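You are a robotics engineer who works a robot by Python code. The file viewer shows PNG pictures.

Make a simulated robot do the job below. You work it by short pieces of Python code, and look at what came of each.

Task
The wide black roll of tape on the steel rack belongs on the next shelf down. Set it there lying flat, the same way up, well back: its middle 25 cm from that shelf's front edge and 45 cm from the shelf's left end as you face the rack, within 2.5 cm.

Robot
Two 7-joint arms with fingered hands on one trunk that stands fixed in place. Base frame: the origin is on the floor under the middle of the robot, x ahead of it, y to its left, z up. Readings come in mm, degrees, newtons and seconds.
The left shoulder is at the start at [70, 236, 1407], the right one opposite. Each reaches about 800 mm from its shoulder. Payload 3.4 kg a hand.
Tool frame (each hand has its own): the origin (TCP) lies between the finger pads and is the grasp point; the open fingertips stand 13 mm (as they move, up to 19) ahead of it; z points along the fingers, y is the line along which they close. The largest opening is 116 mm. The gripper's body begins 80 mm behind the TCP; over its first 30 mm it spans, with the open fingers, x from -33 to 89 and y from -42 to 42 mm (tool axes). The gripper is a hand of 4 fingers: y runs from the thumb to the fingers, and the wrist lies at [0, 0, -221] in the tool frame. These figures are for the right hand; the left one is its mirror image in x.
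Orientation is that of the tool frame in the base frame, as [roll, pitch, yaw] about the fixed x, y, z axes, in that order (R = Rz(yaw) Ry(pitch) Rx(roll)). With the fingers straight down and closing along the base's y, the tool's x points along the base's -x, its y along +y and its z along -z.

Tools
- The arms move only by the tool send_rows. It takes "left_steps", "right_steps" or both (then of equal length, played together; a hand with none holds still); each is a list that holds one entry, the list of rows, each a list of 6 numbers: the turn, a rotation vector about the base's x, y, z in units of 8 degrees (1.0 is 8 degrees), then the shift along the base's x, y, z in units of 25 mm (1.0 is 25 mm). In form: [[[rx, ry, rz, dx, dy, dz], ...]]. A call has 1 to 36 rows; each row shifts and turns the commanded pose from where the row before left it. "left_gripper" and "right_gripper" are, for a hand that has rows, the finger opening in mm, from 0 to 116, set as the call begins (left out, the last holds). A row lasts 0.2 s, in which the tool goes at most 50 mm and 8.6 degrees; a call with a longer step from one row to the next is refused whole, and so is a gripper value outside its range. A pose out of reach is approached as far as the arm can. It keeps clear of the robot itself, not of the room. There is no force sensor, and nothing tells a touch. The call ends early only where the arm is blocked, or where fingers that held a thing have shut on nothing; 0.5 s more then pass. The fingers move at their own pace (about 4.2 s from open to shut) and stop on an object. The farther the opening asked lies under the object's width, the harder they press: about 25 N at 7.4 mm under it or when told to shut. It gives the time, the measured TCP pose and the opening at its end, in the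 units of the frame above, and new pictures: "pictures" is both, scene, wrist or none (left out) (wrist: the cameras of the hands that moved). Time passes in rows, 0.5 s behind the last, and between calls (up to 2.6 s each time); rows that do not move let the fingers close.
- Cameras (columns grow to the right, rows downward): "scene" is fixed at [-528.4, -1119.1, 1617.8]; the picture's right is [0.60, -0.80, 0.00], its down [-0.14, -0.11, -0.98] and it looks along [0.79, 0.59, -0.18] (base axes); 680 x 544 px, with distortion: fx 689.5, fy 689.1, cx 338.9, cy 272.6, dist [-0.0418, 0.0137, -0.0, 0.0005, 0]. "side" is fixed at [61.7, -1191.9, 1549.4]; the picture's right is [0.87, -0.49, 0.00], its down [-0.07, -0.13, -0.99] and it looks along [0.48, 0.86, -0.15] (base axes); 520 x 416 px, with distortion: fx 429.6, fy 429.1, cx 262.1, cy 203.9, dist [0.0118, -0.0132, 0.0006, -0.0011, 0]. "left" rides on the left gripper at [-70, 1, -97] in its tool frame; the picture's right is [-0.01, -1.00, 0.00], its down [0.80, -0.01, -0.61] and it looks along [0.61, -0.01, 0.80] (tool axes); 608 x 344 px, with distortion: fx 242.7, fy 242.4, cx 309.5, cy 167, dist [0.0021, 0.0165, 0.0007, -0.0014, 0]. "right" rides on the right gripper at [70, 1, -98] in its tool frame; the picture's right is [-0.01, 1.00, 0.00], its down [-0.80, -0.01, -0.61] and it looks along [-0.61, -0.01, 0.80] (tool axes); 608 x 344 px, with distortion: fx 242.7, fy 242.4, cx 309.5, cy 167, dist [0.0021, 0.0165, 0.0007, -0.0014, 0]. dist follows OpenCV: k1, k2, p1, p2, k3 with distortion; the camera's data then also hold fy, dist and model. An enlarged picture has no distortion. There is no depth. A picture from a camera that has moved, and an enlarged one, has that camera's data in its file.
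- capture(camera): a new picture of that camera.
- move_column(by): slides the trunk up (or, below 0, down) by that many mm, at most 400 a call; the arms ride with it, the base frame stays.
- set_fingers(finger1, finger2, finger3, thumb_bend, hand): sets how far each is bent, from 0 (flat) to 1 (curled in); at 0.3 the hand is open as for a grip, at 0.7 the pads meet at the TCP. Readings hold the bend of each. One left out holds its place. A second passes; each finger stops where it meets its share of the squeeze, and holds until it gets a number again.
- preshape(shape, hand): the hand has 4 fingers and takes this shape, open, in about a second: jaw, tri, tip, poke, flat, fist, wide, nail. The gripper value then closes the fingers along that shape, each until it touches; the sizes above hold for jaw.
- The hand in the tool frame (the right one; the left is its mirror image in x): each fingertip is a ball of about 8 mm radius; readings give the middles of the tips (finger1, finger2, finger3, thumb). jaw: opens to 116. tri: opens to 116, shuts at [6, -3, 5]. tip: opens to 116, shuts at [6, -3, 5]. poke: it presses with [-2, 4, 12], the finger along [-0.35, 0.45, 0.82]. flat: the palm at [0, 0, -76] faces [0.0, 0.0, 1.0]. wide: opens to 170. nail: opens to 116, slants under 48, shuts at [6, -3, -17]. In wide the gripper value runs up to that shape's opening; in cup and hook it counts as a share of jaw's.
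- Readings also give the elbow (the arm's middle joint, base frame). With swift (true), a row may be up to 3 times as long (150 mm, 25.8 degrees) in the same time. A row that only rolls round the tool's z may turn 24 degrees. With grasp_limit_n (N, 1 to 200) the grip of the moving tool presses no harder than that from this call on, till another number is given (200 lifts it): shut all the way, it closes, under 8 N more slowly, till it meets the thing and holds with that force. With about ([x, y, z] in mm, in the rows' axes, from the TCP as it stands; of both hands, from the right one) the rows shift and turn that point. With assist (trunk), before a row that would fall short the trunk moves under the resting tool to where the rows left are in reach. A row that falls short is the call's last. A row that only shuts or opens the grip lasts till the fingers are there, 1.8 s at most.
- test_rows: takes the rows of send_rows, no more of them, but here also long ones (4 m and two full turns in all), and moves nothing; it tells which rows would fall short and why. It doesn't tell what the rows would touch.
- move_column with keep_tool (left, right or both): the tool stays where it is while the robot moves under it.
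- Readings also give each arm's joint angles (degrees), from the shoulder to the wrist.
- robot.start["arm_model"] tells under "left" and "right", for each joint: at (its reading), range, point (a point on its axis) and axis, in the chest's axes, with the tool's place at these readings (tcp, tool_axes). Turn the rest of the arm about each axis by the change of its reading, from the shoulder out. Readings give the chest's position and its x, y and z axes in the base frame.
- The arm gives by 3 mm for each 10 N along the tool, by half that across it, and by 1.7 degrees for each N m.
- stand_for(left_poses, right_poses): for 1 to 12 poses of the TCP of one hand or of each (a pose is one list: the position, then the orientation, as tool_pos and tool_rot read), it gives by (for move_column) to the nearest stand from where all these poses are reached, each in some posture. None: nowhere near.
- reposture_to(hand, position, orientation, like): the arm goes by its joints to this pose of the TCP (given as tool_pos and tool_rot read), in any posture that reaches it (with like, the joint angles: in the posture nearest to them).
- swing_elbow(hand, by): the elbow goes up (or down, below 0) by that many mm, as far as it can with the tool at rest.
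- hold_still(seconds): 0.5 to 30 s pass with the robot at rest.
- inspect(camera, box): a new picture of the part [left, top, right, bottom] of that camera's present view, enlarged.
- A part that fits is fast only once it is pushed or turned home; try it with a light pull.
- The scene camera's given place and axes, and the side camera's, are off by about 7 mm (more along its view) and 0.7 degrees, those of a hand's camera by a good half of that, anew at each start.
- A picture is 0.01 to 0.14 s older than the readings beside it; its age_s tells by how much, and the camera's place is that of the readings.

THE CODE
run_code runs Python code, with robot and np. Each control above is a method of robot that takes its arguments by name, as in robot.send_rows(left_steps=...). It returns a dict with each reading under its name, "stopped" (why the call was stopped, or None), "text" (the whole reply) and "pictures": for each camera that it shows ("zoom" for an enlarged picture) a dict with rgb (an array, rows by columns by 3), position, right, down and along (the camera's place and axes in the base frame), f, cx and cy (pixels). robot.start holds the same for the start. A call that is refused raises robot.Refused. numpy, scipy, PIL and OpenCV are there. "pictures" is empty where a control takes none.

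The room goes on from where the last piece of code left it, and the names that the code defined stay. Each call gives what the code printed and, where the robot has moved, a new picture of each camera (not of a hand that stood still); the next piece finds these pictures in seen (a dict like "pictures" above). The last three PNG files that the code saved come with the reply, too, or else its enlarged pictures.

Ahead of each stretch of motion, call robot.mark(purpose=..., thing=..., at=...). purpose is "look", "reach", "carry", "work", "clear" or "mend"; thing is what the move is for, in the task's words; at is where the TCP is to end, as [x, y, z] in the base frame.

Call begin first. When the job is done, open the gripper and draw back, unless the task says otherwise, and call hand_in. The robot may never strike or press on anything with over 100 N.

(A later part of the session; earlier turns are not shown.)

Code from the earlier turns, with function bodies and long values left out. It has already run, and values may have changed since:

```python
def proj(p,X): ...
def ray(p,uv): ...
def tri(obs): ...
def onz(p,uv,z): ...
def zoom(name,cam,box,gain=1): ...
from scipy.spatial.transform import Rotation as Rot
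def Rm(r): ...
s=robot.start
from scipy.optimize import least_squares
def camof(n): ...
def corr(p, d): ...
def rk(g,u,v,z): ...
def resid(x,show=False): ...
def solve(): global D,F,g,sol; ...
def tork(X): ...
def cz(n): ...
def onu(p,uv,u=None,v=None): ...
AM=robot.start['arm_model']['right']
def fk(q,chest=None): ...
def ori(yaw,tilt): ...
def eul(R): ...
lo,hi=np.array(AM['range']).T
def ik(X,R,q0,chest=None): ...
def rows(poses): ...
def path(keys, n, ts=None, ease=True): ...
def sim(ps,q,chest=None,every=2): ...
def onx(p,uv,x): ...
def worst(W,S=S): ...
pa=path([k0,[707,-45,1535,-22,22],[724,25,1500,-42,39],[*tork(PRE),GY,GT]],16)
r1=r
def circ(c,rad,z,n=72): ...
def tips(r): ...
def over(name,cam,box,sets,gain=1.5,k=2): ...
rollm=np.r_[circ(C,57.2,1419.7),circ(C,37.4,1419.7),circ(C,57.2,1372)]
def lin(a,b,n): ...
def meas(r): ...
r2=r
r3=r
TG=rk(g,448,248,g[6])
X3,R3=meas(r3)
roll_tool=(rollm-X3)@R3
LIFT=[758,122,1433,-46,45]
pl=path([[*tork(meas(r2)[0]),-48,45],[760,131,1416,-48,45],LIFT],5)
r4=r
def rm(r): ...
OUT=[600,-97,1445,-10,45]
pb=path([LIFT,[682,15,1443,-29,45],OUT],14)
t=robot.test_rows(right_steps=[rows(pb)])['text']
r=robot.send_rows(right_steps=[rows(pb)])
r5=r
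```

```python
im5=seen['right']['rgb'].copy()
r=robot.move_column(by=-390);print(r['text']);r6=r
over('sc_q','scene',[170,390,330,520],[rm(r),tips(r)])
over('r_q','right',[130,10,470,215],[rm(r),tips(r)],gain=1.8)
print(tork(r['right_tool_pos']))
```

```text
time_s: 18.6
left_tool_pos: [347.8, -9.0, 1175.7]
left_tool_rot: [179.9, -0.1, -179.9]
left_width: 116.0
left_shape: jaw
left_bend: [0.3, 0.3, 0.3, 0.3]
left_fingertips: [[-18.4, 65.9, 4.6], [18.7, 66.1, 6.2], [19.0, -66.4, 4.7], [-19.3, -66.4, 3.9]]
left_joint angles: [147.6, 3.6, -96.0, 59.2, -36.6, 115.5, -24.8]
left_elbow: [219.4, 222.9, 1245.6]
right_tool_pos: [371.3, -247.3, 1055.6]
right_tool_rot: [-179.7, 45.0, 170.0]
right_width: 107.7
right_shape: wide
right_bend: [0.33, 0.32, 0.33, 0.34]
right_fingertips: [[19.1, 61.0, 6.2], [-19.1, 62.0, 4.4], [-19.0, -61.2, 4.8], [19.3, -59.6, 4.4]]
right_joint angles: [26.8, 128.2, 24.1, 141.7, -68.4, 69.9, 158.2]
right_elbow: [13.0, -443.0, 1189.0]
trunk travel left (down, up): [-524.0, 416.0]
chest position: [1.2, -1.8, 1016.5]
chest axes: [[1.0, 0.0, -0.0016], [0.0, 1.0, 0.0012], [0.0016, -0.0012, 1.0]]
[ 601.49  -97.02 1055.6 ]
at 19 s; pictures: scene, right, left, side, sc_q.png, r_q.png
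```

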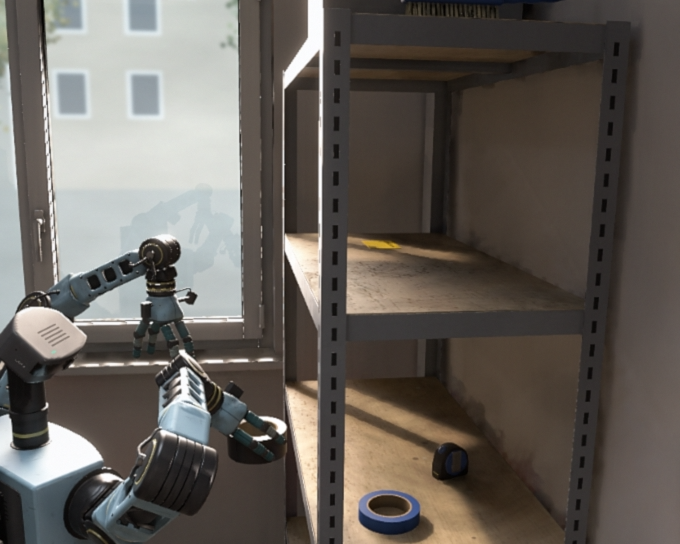

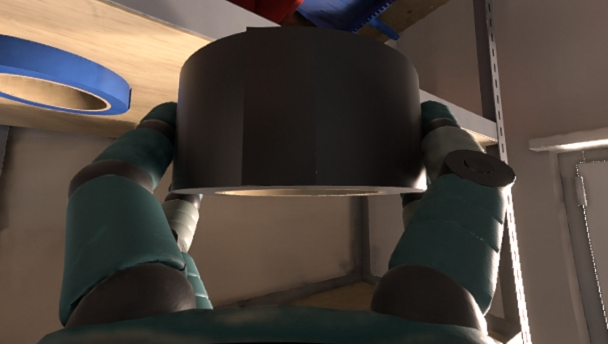

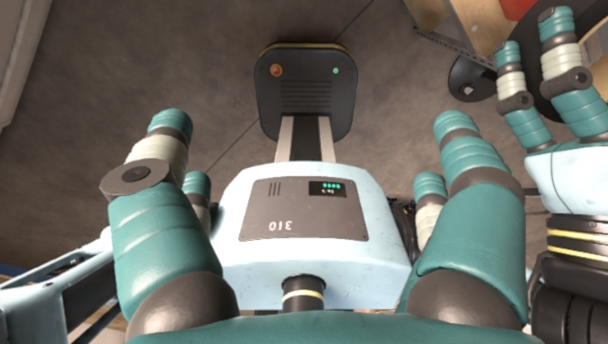

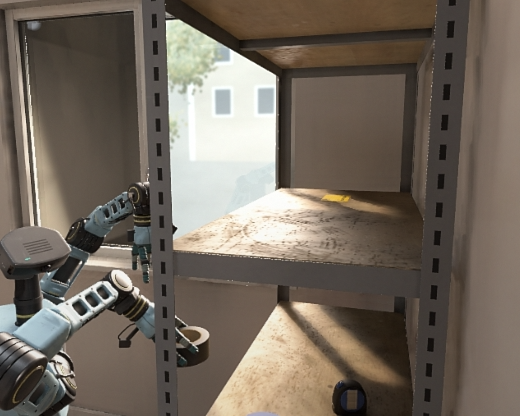

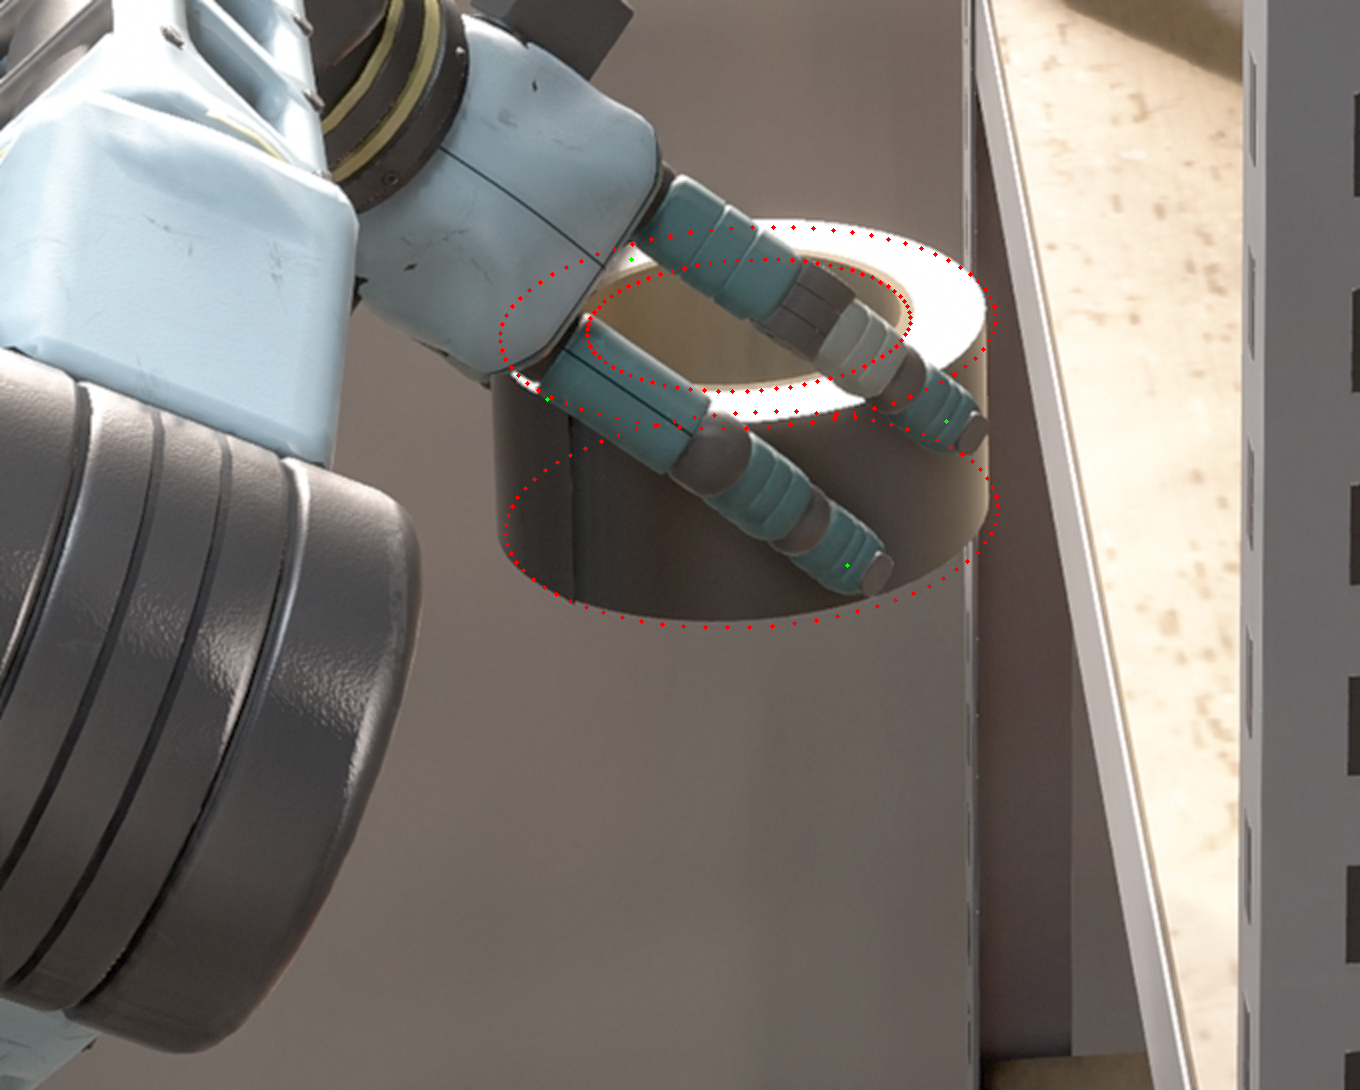

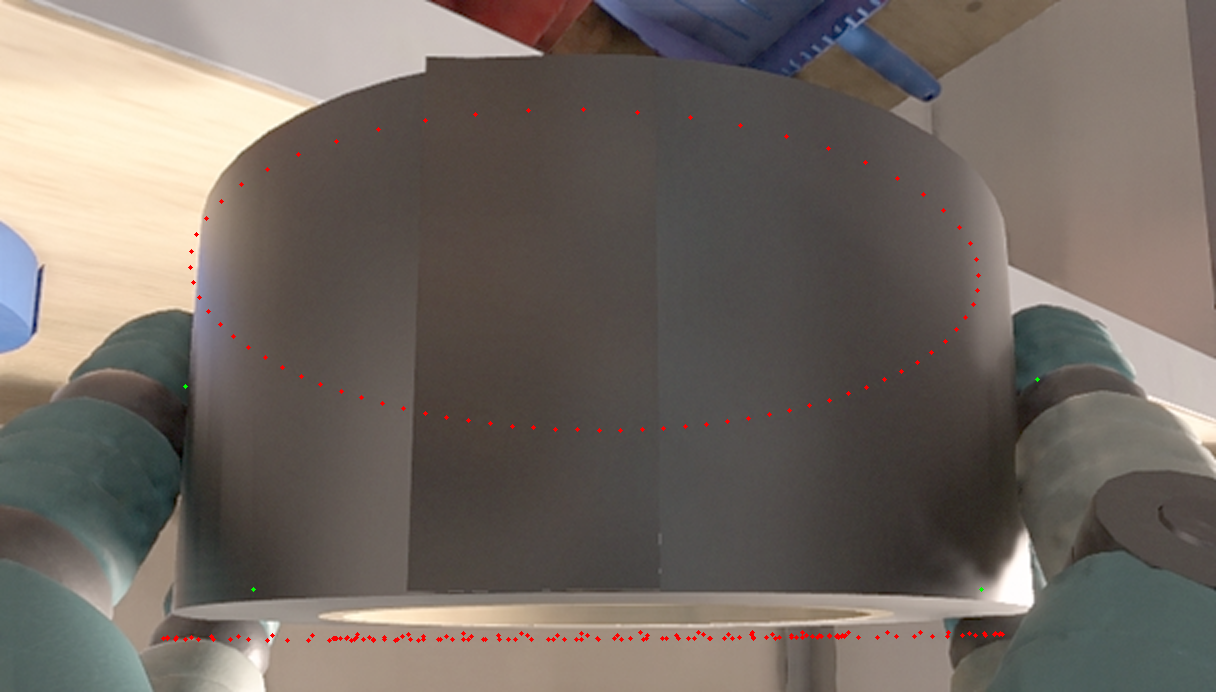

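```python
print('check move 4');sim(pb,np.array(r4['right_joint angles']),every=20);print(r5['right_joint angles'])
print('check move 1');sim(pa,np.array(AM['at']),every=20);print(r1['right_joint angles'])
ch=np.array([1.5,-2,1017.4]);q6=np.array(r6['right_joint angles'])
def ik2(X,R,q0,q2,w=1):
    def f(q):
        x,r_,_=fk(q,ch);return np.r_[(x-X)*3,Rot.from_matrix(r_@R.T).as_rotvec()*900,(q-q0)*.01,(q[1]-q2)*.1*w]
    o=least_squares(f,np.clip(q0,lo+.01,hi-.01),bounds=(lo,hi));return o.x,np.linalg.norm(o.fun[:6])/3
def clear(q):
    _,_,P=fk(q,ch)
    pts_=np.r_[np.linspace(P[1],P[3],10),np.linspace(P[3],P[5],10)];rad=np.r_[[50]*9,58,58,[52]*3,[40]*6]
    Q=tork(pts_);return (np.hypot(Q[:,0]-np.clip(Q[:,0],850,892),Q[:,1]+6)-rad).min(),P
def bk(x,y,z,yaw): return [*tork([x,y,z]),yaw,45]
K0=bk(371.3,-247.3,1055.6,-10)
cands={'straight':[K0,bk(545,-315,1025,-12),bk(719,-382,997,-15)],
'left':[K0,bk(520,-235,1032,-12),bk(660,-285,1015,-22),bk(720,-381,997,-33)],
'left2':[K0,bk(520,-215,1032,-10),bk(675,-260,1015,-20),bk(720,-381,997,-38)]}
for nm,ks in cands.items():
    ps=path(ks,14,ease=False)
    for q2 in [115,128,140]:
        q=q6.copy();out=[];q7=[]
        for X,R in ps:
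            q,e=ik2(X,R,q,q2);out.append(round(clear(q)[0]));q7.append(q[6])
        print(nm,q2,out,q.round(),round(max(q7)))
    print([ (X-221*R[:,2]).round() for X,R in ps[::2]])
    print(robot.test_rows(right_steps=[rows(ps)])['text'].split('\n')[0])
```

```text
check move 4
0 tcp [ 758.  122. 1433.] wr [ 755.  -35. 1590.] el [1010. -197. 1549.] q [ 33. 125. -14. 120. -94.  74. 157.] 0.0
14 tcp [ 600.  -97. 1445.] wr [ 690. -225. 1602.] el [ 994. -211. 1580.] q [ 26. 128.  23. 142. -69.  69. 158.] 0.0
[26.9, 128.3, 23.9, 141.9, -68.5, 69.8, 158.4]
check move 1
0 tcp [ 701. -122. 1564.] wr [ 701. -122. 1786.] el [ 940. -237. 1635.] q [ 16. 144.  22.  93. -27. 115. 112.] 0.0
16 tcp [ 759.   75. 1458.] wr [ 746.  -81. 1615.] el [ 985. -270. 1612.] q [ 31. 146. -13. 124. -78.  66. 160.] 0.0
[35.6, 129.9, -7.6, 124.7, -87.1, 81.7, 162.5]
straight 115 [116, 101, 89, 76, 63, 50, 37, 23, 11, 0, -8, -9, -5, 8, 29] [ -66.  137.   73.   61. -100.   61.  127.] 162
straight 128 [158, 142, 127, 111, 95, 80, 66, 54, 41, 31, 22, 12, 3, 8, 29] [ -66.  137.   73.   61. -100.   61.  127.] 158
straight 140 [192, 176, 159, 141, 124, 108, 93, 81, 71, 61, 55, 46, 38, 35, 39] [-57. 141.  55.  61. -87.  54. 127.] 153
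[array([ 217., -220., 1212.]), array([ 267., -238., 1203.]), array([ 317., -256., 1194.]), array([ 367., -274., 1186.]), array([ 417., -291., 1177.]), array([ 467., -308., 1169.]), array([ 518., -325., 1161.]), array([ 568., -342., 1153.])]
every row is in reach
left 115 [116, 82, 49, 22, 7, -1, -5, -3, 7, 19, 30, 38, 48, 58, 70] [ -66.  147.   70.   54. -106.   69.  146.] 165
left 128 [158, 135, 108, 81, 59, 42, 25, 10, 8, 19, 30, 38, 48, 58, 70] [ -66.  147.   70.   54. -106.   69.  146.] 165
left 140 [192, 172, 151, 132, 110, 92, 75, 58, 45, 40, 39, 42, 48, 58, 70] [ -66.  147.   70.   54. -106.   69.  146.] 164
[array([ 217., -220., 1212.]), array([ 278., -207., 1202.]), array([ 336., -201., 1193.]), array([ 394., -204., 1185.]), array([ 457., -209., 1179.]), array([ 512., -225., 1172.]), array([ 554., -255., 1163.]), array([ 589., -296., 1153.])]
every row is in reach
left2 115 [116, 75, 37, 13, 2, -3, -1, 9, 24, 40, 53, 63, 71, 72, 72] [ -66.  147.   70.   55. -109.   72.  152.] 167
left2 128 [158, 132, 99, 69, 46, 28, 11, 10, 24, 40, 53, 63, 71, 72, 72] [ -66.  147.   70.   55. -109.   72.  152.] 166
left2 140 [192, 171, 149, 123, 100, 81, 63, 47, 41, 44, 53, 63, 71, 72, 72] [ -66.  147.   70.   55. -109.   72.  152.] 165
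[array([ 217., -220., 1212.]), array([ 280., -198., 1201.]), array([ 342., -188., 1192.]), array([ 403., -189., 1184.]), array([ 473., -191., 1178.]), array([ 530., -208., 1171.]), array([ 569., -239., 1163.]), array([ 597., -285., 1153.])]
right hand would fall short: row 13 (row 13: joint 1, 2 at its end (1 is at the shoulder); short by 11.0 mm and 2.0 degrees; another posture of the arm reaches the last pose; with assist the robot looks for a place from which the rows are in reach)
at 19 s; pictures: scene, side
```

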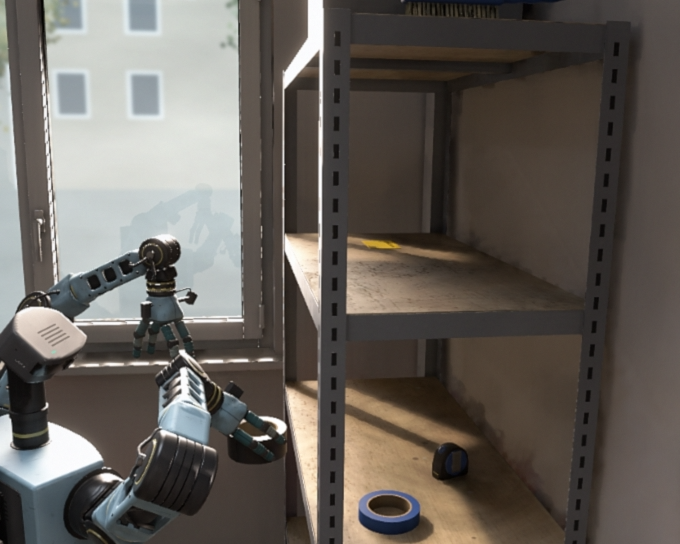

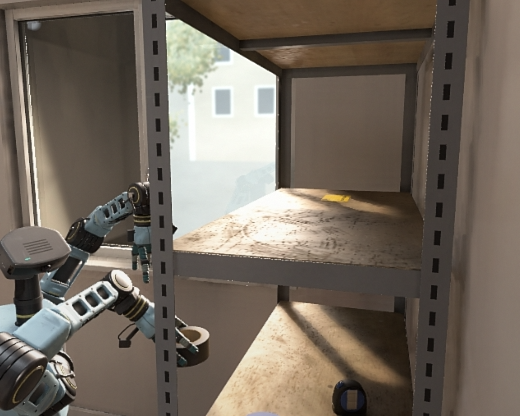

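```python
MID=bk(592,-328,1018,-15)
pc=path([K0,MID],11)
sim(pc,q6,ch,11)
t=robot.test_rows(right_steps=[rows(pc)])['text'];assert 'every row' in t
r=robot.send_rows(right_steps=[rows(pc)]);print(r['text']);r7=r
print(tork(r['right_tool_pos']),tork(r['right_elbow']),clear(np.array(r['right_joint angles']))[0])
over('sc_q','scene',[290,390,490,544],[rm(r),tips(r),circ(TG,57,g[6])])
over('sd_q','side',[190,290,380,416],[rm(r),tips(r),circ(TG,57,g[6])])
```

```text
0 tcp [ 601.  -97. 1056.] wr [ 691. -225. 1212.] el [ 995. -210. 1187.] q [ 27. 128.  23. 142. -69.  70. 158.] 0.0
11 tcp [ 502.  116. 1018.] wr [ 581.  -20. 1175.] el [ 860. -135. 1216.] q [-18. 140.  23. 103. -83.  48. 150.] 0.0
time_s: 21.3
left_tool_pos: [348.9, -8.8, 1174.4]
left_tool_rot: [179.9, -0.1, -179.9]
left_width: 116.0
left_shape: jaw
left_bend: [0.3, 0.3, 0.3, 0.3]
left_fingertips: [[-18.4, 65.9, 4.6], [18.7, 66.1, 6.2], [19.0, -66.4, 4.7], [-19.3, -66.4, 3.9]]
left_joint angles: [147.7, 3.9, -96.0, 59.8, -36.5, 115.2, -24.5]
left_elbow: [218.1, 225.3, 1249.7]
right_tool_pos: [592.7, -327.4, 1016.5]
right_tool_rot: [179.8, 44.7, 164.9]
right_width: 108.5
right_shape: wide
right_bend: [0.33, 0.32, 0.33, 0.33]
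right_fingertips: [[19.1, 61.0, 6.2], [-19.1, 62.0, 4.4], [-19.0, -61.2, 4.8], [17.9, -59.1, 4.8]]
right_joint angles: [-21.2, 134.6, 30.1, 103.0, -87.7, 54.4, 150.4]
right_elbow: [167.6, -422.0, 1195.6]
right joints allow a turn about the tool's z of: [20.0, -320.0]
trunk travel left (down, up): [-524.0, 416.0]
chest position: [2.6, -1.6, 1017.4]
chest axes: [[1.0, 0.0, -0.0028], [0.0, 1.0, 0.0015], [0.0028, -0.0015, 1.0]]
[ 501.48  116.13 1016.5 ] [ 869.07 -117.4  1195.6 ] 50.300889243756146
at 21 s; pictures: scene, right, side, sc_q.png, sd_q.png
```

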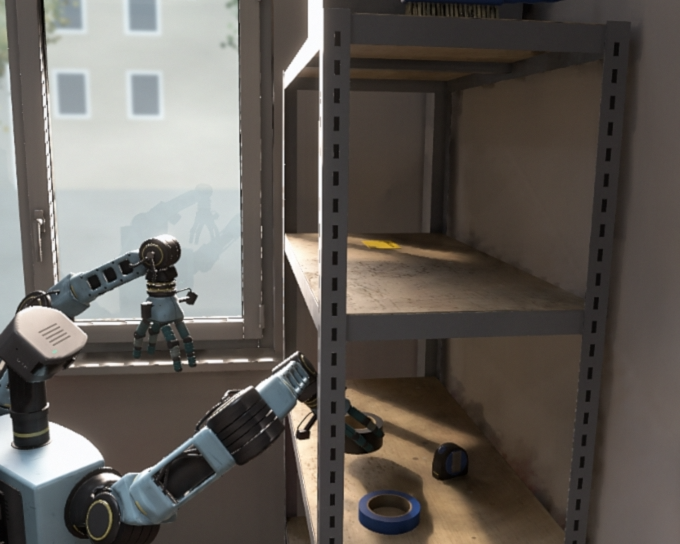

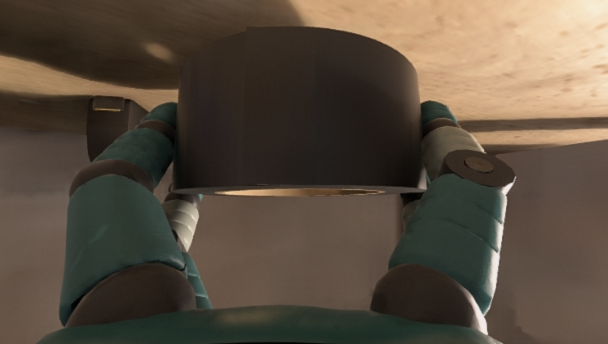

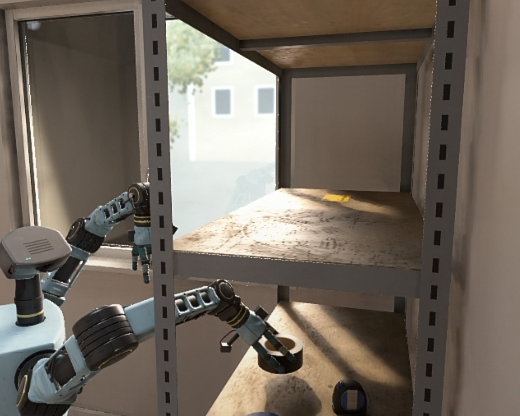

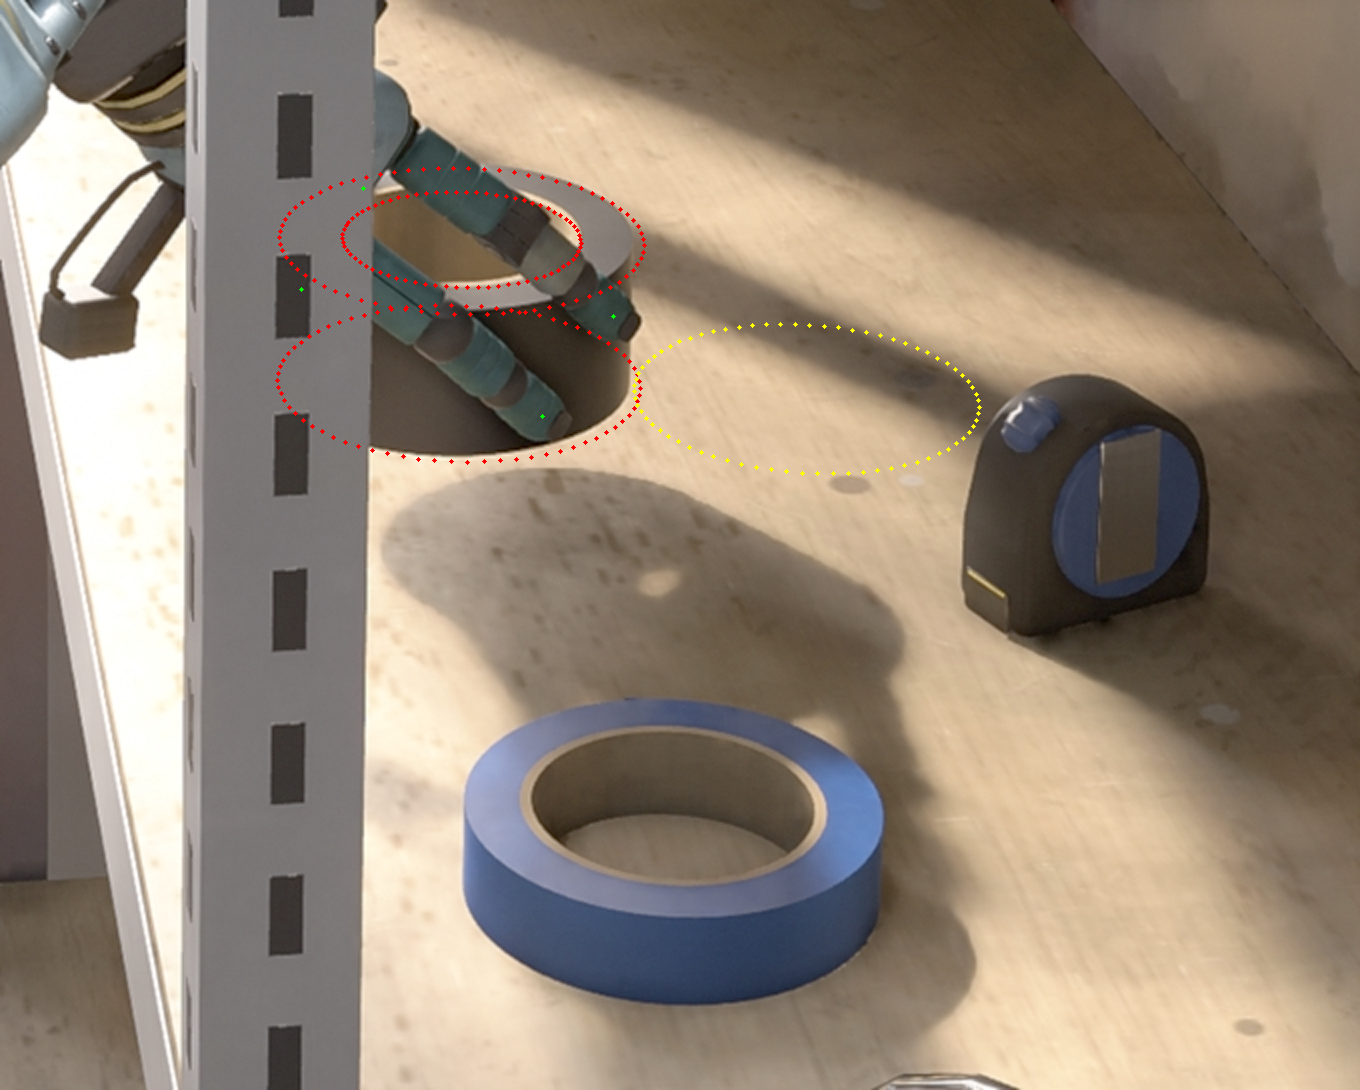

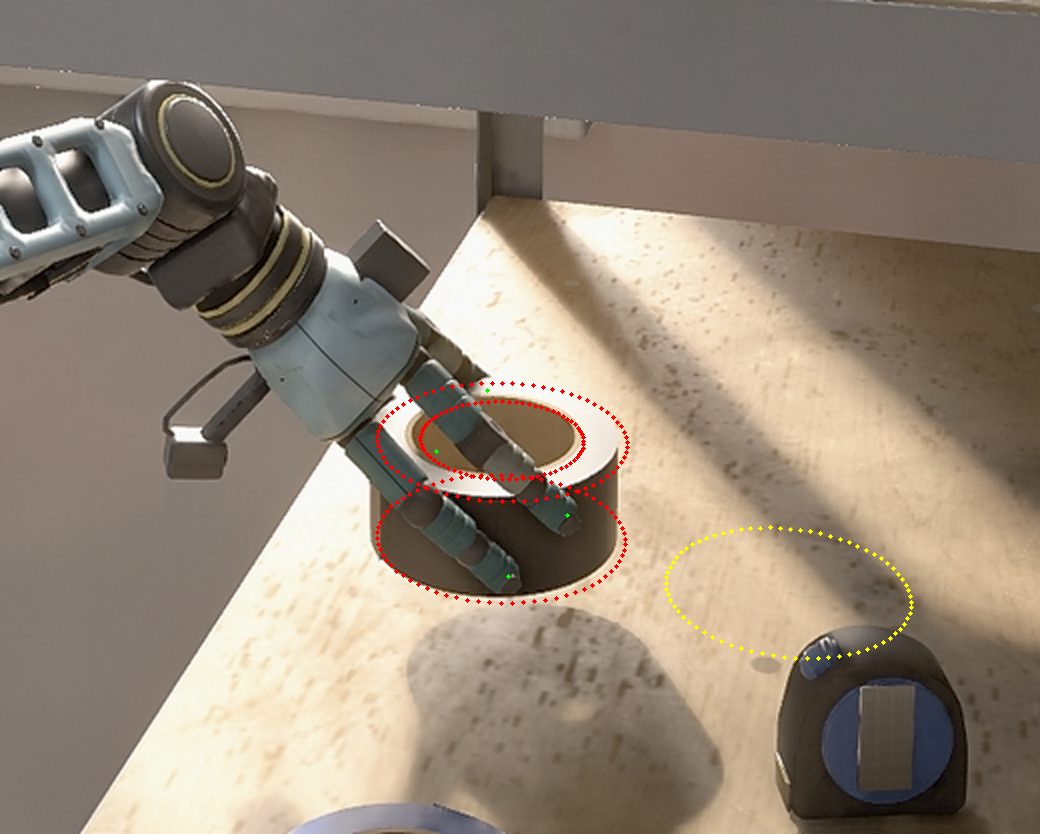

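```python
Ct,e=tri([(cz('sc_q'),(226,117.5)),(cz('sd_q'),(247,218))]);X7,R7=meas(r7)
print(Ct,e,tork(Ct),Ct-X7,rm(r7)[:72].mean(0)-X7)
q7=np.array(r7['right_joint angles'])
for yaw in [-15,-20,-25]:
    END=[449.5,246,980,yaw,45]
    pd=path([[*tork(X7),-15,45],[452,215,1003,(yaw*3-15)/4,45],[449.5,243,992,yaw,45],END],12,ts=[0,105,140,165])
    for q2 in [128,134,140]:
        q=q7.copy();out=[]
        for X,R in pd:
            q,e=ik2(X,R,q,q2);out.append(round(clear(q)[0]))
        print(yaw,q2,out,q.round())
    print(robot.test_rows(right_steps=[rows(pd)])['text'])
```

```text
[ 593.19 -330.28 1036.38] [np.float64(0.1), np.float64(0.1)] [ 503.17  118.51 1036.38] [ 0.49 -2.88 19.88] [ 3.75 -3.96 18.29]
-15 128 [32, 27, 22, 14, 6, 2, 5, 13, 21, 28, 29, 29, 29] [-66. 137.  70.  62. -99.  58. 128.]
-15 134 [48, 44, 39, 32, 24, 19, 17, 18, 21, 28, 29, 29, 29] [-66. 137.  70.  62. -99.  58. 128.]
-15 140 [63, 61, 57, 51, 44, 38, 36, 35, 35, 37, 37, 36, 36] [-59. 140.  56.  62. -90.  53. 128.]
every row is in reach
right fingertips at the last pose, as now bent (base frame): [[728.0, -321.0, 963.0], [753.0, -326.0, 990.0], [721.0, -446.0, 990.0], [696.0, -437.0, 964.0]]
-20 128 [32, 27, 21, 12, 5, 3, 9, 18, 28, 36, 37, 37, 37] [ -66.  139.   70.   61. -102.   60.  134.]
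-20 134 [48, 44, 39, 31, 23, 19, 17, 20, 28, 36, 37, 37, 37] [ -66.  139.   70.   61. -102.   60.  134.]
-20 140 [63, 62, 57, 50, 43, 38, 36, 36, 38, 40, 40, 39, 39] [-64. 140.  65.  61. -99.  59. 135.]
every row is in reach
right fingertips at the last pose, as now bent (base frame): [[733.0, -322.0, 963.0], [758.0, -329.0, 990.0], [716.0, -446.0, 990.0], [692.0, -435.0, 964.0]]
-25 128 [32, 27, 21, 11, 4, 4, 14, 25, 36, 46, 47, 47, 47] [ -66.  142.   69.   59. -104.   63.  140.]
-25 134 [48, 44, 39, 30, 22, 18, 19, 25, 36, 46, 47, 47, 47] [ -66.  142.   69.   59. -104.   63.  140.]
-25 140 [63, 62, 57, 49, 42, 38, 36, 37, 41, 46, 47, 47, 47] [ -66.  142.   69.   59. -104.   63.  140.]
every row is in reach
right fingertips at the last pose, as now bent (base frame): [[738.0, -324.0, 963.0], [763.0, -333.0, 990.0], [710.0, -445.0, 990.0], [687.0, -432.0, 964.0]]
at 21 s; pictures: scene, side
```

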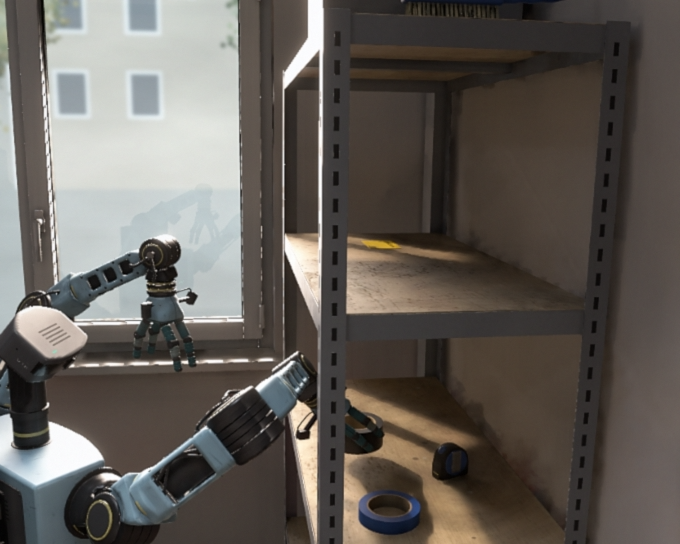

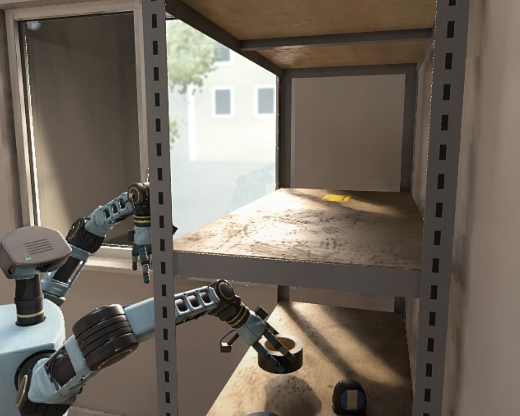

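```python
yaw=-18;END=[446.5,245.5,979.5,yaw,45]
pd=path([[*tork(X7),-15,45],[455,215,1003,-17,45],[447,243,992,yaw,45],END],13,ts=[0,105,140,168])
r=robot.send_rows(right_steps=[rows(pd)]);print(r['text']);r8=r
print(tork(r['right_tool_pos']),tork(r['right_elbow']),clear(np.array(r['right_joint angles']))[0])
goal=np.r_[circ(TG,57.2,g[6]),circ(TG,57.2,g[6]+47.7),circ(TG,37.4,g[6]+47.7)]
over('sc_q','scene',[345,385,475,490],[goal,tips(r)])
over('sd_q','side',[275,330,380,416],[goal,tips(r)])
```

```text
time_s: 24.3
left_tool_pos: [348.9, -8.6, 1174.3]
left_tool_rot: [179.9, -0.1, -179.9]
left_width: 116.0
left_shape: jaw
left_bend: [0.3, 0.3, 0.3, 0.3]
left_fingertips: [[-18.4, 65.9, 4.6], [18.7, 66.1, 6.2], [19.0, -66.4, 4.7], [-19.3, -66.4, 3.9]]
left_joint angles: [147.7, 3.9, -96.0, 59.8, -36.5, 115.2, -24.5]
left_elbow: [217.2, 225.0, 1247.8]
right_tool_pos: [722.1, -380.4, 979.7]
right_tool_rot: [179.9, 45.2, 161.9]
right_width: 108.5
right_shape: wide
right_bend: [0.33, 0.32, 0.33, 0.33]
right_fingertips: [[19.1, 61.0, 6.2], [-19.1, 62.0, 4.4], [-19.0, -61.2, 4.8], [17.9, -59.1, 4.8]]
right_joint angles: [-52.2, 145.0, 42.4, 62.6, -82.0, 48.8, 133.5]
right_elbow: [267.7, -378.4, 1143.1]
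right joints allow a turn about the tool's z of: [40.0, -300.0]
trunk travel left (down, up): [-524.0, 416.0]
chest position: [3.1, -1.5, 1017.0]
chest axes: [[1.0, 0.0, -0.0033], [0.0, 1.0, 0.0014], [0.0033, -0.0014, 1.0]]
[447.4  245.08 979.7 ] [ 767.44  -77.5  1143.1 ] 52.285247200121105
at 24 s; pictures: scene, right, side, sc_q.png, sd_q.png
```

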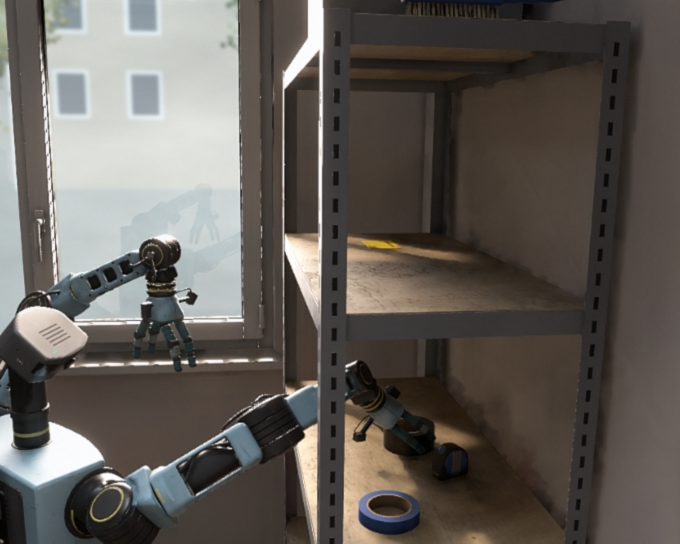

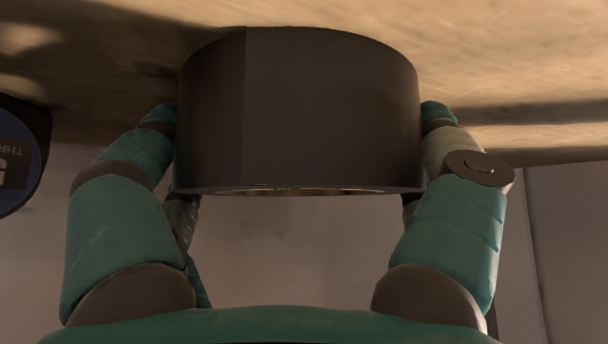

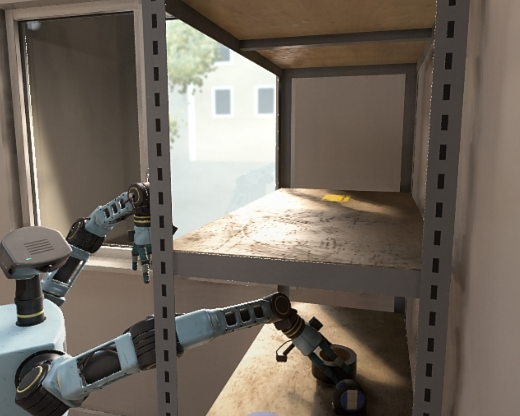

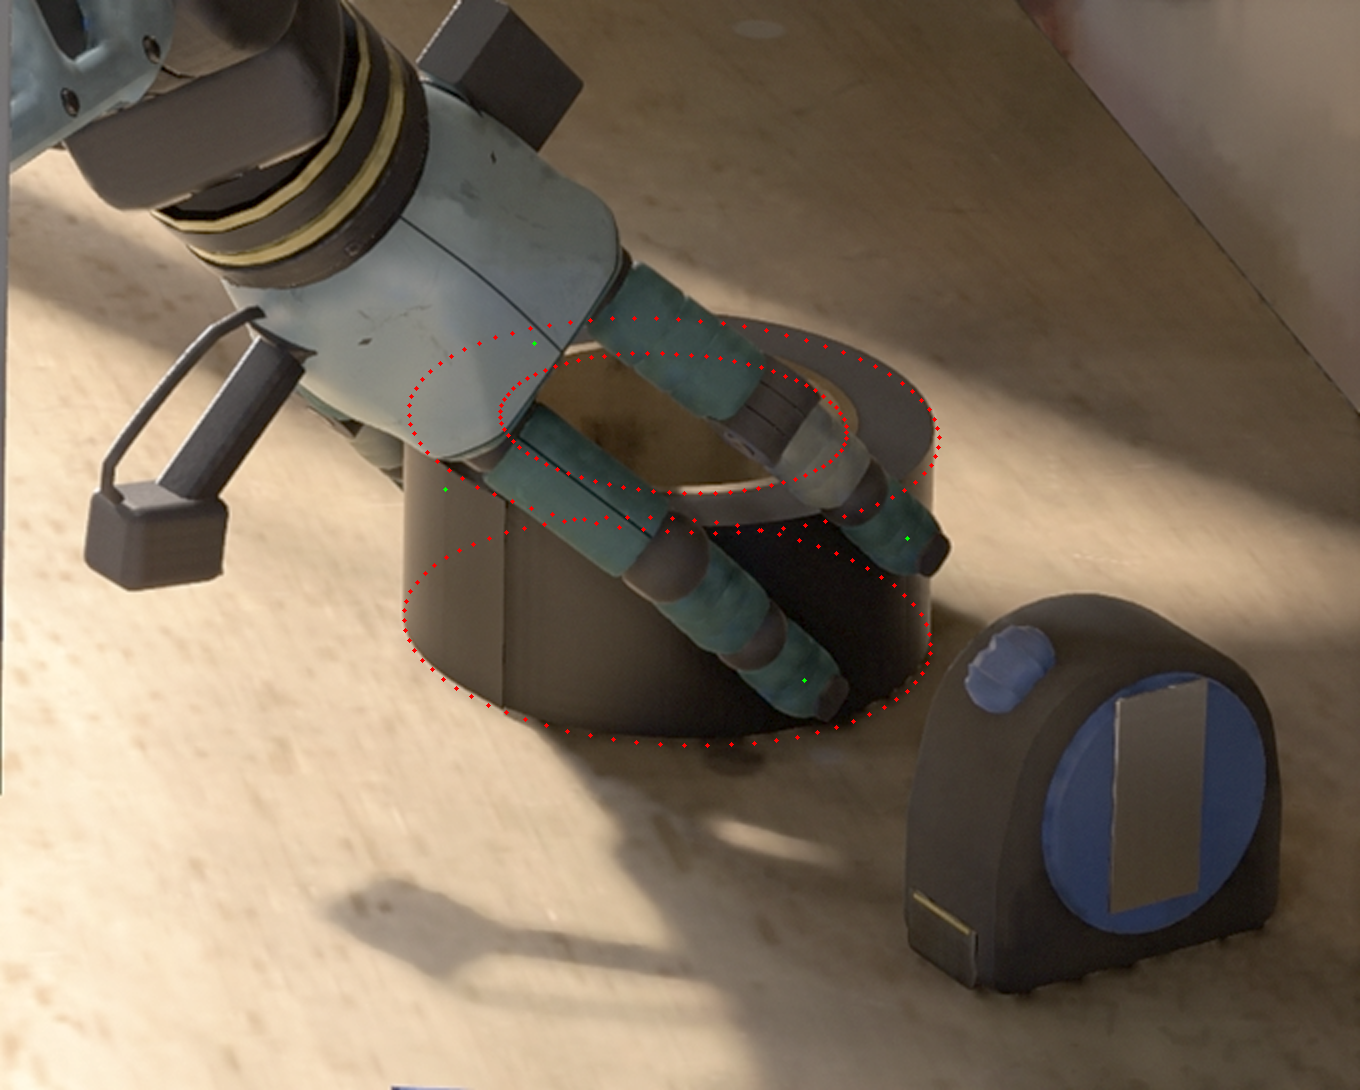

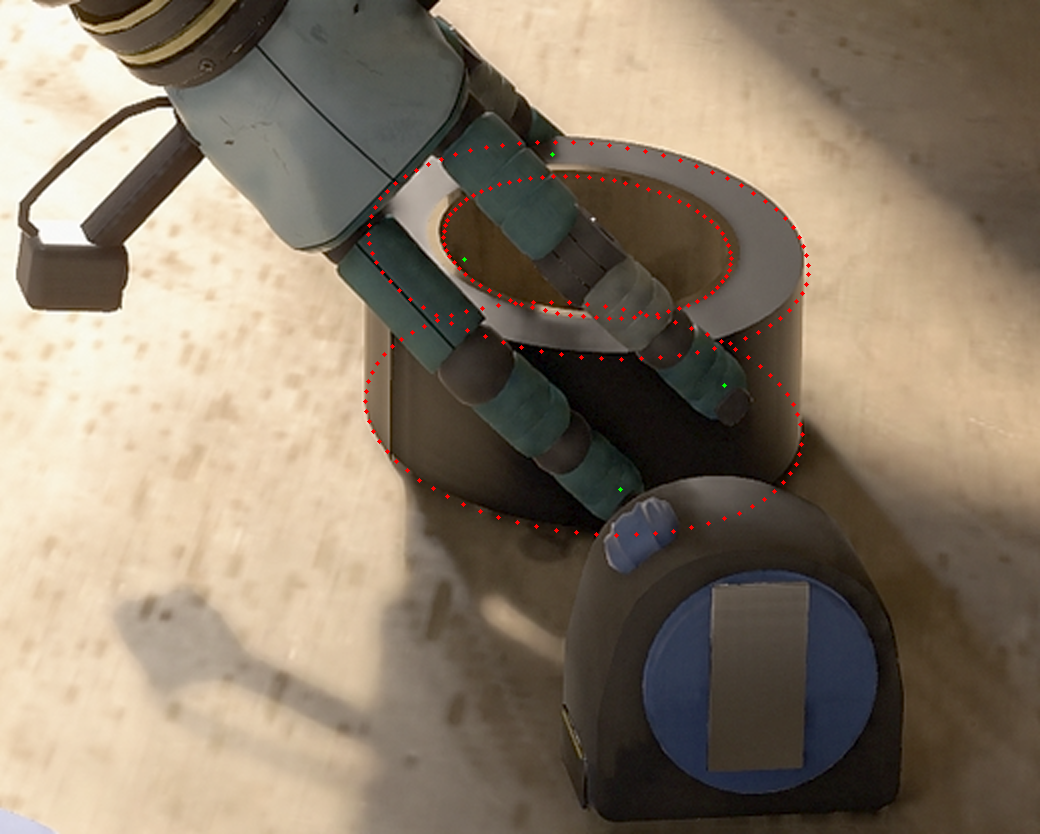

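```python
chU=np.array(s['chest position'])
data=[(pa,np.array(AM['at']),r1,chU),(pb,np.array(r4['right_joint angles']),r5,chU),(pc,q6,r7,ch),(pd,q7,r8,ch)]
def run(ps,q,c,k,m):
    Q=[]
    for X,R in ps[1:]:
        push=k*(np.maximum(0,lo+m-q)-np.maximum(0,q-(hi-m)))
        q,e=ik(X,R,q+push,c);Q.append(q)
    return Q
res=[]
for mn,m in [(15,15),(20,20),(30,30),(40,40),('10%',.1*(hi-lo)),('15%',.15*(hi-lo)),('20%',.2*(hi-lo))]:
    for k in [.1,.3,.6,1.2]:
        er=[run(ps,q,c,k,m)[-1][1]-rr['right_joint angles'][1] for ps,q,rr,c in data]
        res.append((np.linalg.norm(er),mn,k,m,np.round(er,1)))
res.sort(key=lambda t:t[0])
for t in res[:5]:print(t[:3],t[4])
X8,R8=meas(r8);q8=np.array(r8['right_joint angles'])
pe=path([[*tork(X8),-18,45],[*tork(X8-70*R8[:,2]),-18,45],[515,85,1060,-15,45]],11)
for t in res[:4]:
    Q=run(pe,q8,ch,t[2],t[3]);print([round(clear(q)[0]) for q in Q],[round(q[1]) for q in Q],Q[-1].round())
for q2 in [128,134]:
    q=q8.copy();out=[]
    for X,R in pe:
        q,e=ik2(X,R,q,q2);out.append(round(clear(q)[0]))
    print(q2,out)
print(robot.test_rows(right_steps=[rows(pe)])['text'])
```

```text
(np.float64(2.754680623136192), 20, 0.3) [ 0.3  0.9  2.6 -0.1]
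(np.float64(3.2501696125209945), 15, 1.2) [ 2.   0.7  1.5 -2. ]
(np.float64(3.367307419107132), 20, 0.6) [-2.7  1.4  0.6 -1.3]
(np.float64(3.91980474457539), 15, 0.6) [ 2.3  0.4  3.  -0.9]
(np.float64(4.100690694374392), 40, 0.1) [ 2.1 -3.1  1.5  0.8]
[51, 46, 41, 36, 32, 31, 34, 35, 38, 39, 40] [145, 144, 142, 140, 138, 136, 133, 131, 129, 128, 127] [-24. 127.  45. 105. -91.  69. 149.]
[49, 43, 36, 29, 24, 23, 25, 27, 30, 33, 34] [144, 142, 140, 138, 136, 133, 131, 128, 127, 125, 124] [-29. 124.  52. 105. -94.  72. 149.]
[50, 45, 39, 33, 29, 27, 29, 30, 32, 35, 36] [144, 143, 141, 139, 137, 134, 132, 129, 127, 126, 125] [-27. 125.  49. 105. -93.  71. 149.]
[50, 45, 39, 33, 29, 28, 31, 33, 36, 38, 39] [144, 143, 141, 139, 137, 135, 132, 130, 128, 127, 126] [-25. 126.  47. 105. -92.  70. 149.]
128 [35, 30, 24, 16, 8, 1, -3, 7, 23, 33, 40, 44]
134 [35, 30, 24, 17, 13, 16, 24, 36, 44, 51, 57, 61]
every row is in reach
right fingertips at the last pose, as now bent (base frame): [[569.0, -253.0, 1043.0], [594.0, -258.0, 1070.0], [562.0, -378.0, 1070.0], [537.0, -369.0, 1044.0]]
at 24 s; pictures: scene, side
```

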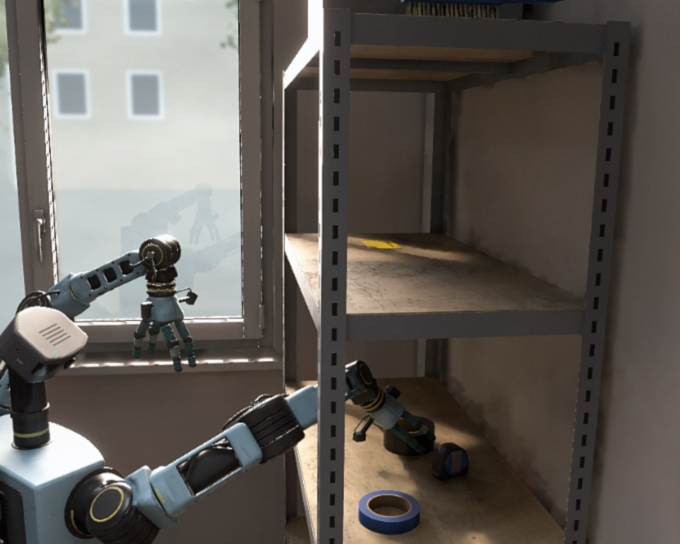

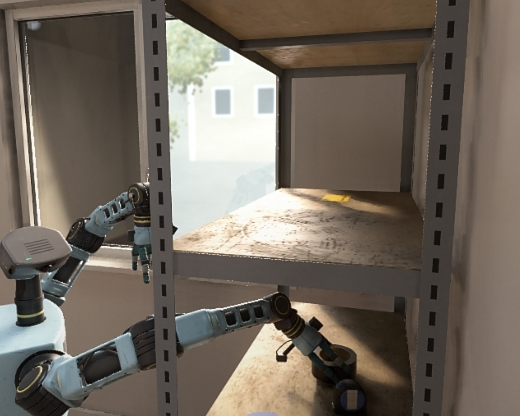

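```python
pe=path([[*tork(X8),-18,45],[*tork(X8-65*R8[:,2]),-18,45],[570,-30,1062,-13,45]],13)
for t in res[:3]:
    Q=run(pe,q8,ch,t[2],t[3]);cl=[round(clear(q)[0]) for q in Q];print(cl);assert min(cl)>20
t=robot.test_rows(right_steps=[rows(pe)])['text'];assert 'every row' in t
robot.mark(purpose='clear',thing='wide black roll of tape',at=[float(v) for v in pe[-1][0]])
r=robot.send_rows(right_steps=[[[0,0,0,0,0,0]]],right_gripper=140);print(r['right_width'],r['right_tool_pos'],r['right_joint angles'],r['stopped'])
assert r['right_width']>134 and r['right_joint angles'][1]>142
r=robot.send_rows(right_steps=[rows(pe)]);print(r['text']);r9=r
over('sc_q','scene',[345,400,485,540],[goal,np.array([F['tm_tl'],F['tm_tr'],F['tm_bl'],F['blue'],F['spot2']])])
over('sd_q','side',[275,330,380,416],[goal])
fr=np.r_[np.linspace(rk(g,0,0,g[6]),rk(g,g[3],0,g[6]),60),np.linspace(rk(g,0,0,g[6]),rk(g,0,g[4],g[6]),30),np.linspace(rk(g,0,g[4],g[6]),rk(g,g[3],g[4],g[6]),60)]
over('r_q','right',[60,0,600,220],[goal,fr])
```

```text
[50, 44, 39, 33, 31, 33, 37, 41, 49, 58, 65, 70, 73]
[48, 41, 33, 26, 23, 26, 29, 34, 41, 48, 54, 59, 62]
[49, 43, 37, 30, 27, 29, 32, 36, 44, 52, 58, 63, 66]
139.0 [722.8, -380.2, 979.6] [-52.2, 145.0, 42.5, 62.6, -82.0, 48.8, 133.5] None
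time_s: 28.6
left_tool_pos: [348.5, -8.3, 1174.4]
left_tool_rot: [179.9, -0.1, -179.9]
left_width: 116.0
left_shape: jaw
left_bend: [0.3, 0.3, 0.3, 0.3]
left_fingertips: [[-18.4, 65.9, 4.6], [18.7, 66.1, 6.2], [19.0, -66.4, 4.7], [-19.3, -66.4, 3.9]]
left_joint angles: [147.5, 3.9, -96.1, 59.7, -36.6, 115.2, -24.7]
left_elbow: [221.5, 226.3, 1248.6]
right_tool_pos: [439.6, -272.0, 1061.9]
right_tool_rot: [179.9, 45.1, 167.0]
right_width: 138.5
right_shape: wide
right_bend: [0.17, 0.17, 0.17, 0.31]
right_fingertips: [[18.9, 77.9, -3.2], [-19.2, 77.9, -2.8], [-18.9, -77.8, -2.7], [17.6, -77.8, -2.4]]
right_joint angles: [-1.6, 118.5, 41.2, 130.4, -85.2, 79.1, 159.1]
right_elbow: [97.2, -469.3, 1165.2]
right joints allow a turn about the tool's z of: [10.0, -330.0]
trunk travel left (down, up): [-524.0, 416.0]
chest position: [2.3, -0.4, 1016.6]
chest axes: [[1.0, 0.0, -0.0016], [0.0, 1.0, 0.0011], [0.0016, -0.0011, 1.0]]
at 29 s; pictures: scene, right, side, sc_q.png, sd_q.png, r_q.png
```

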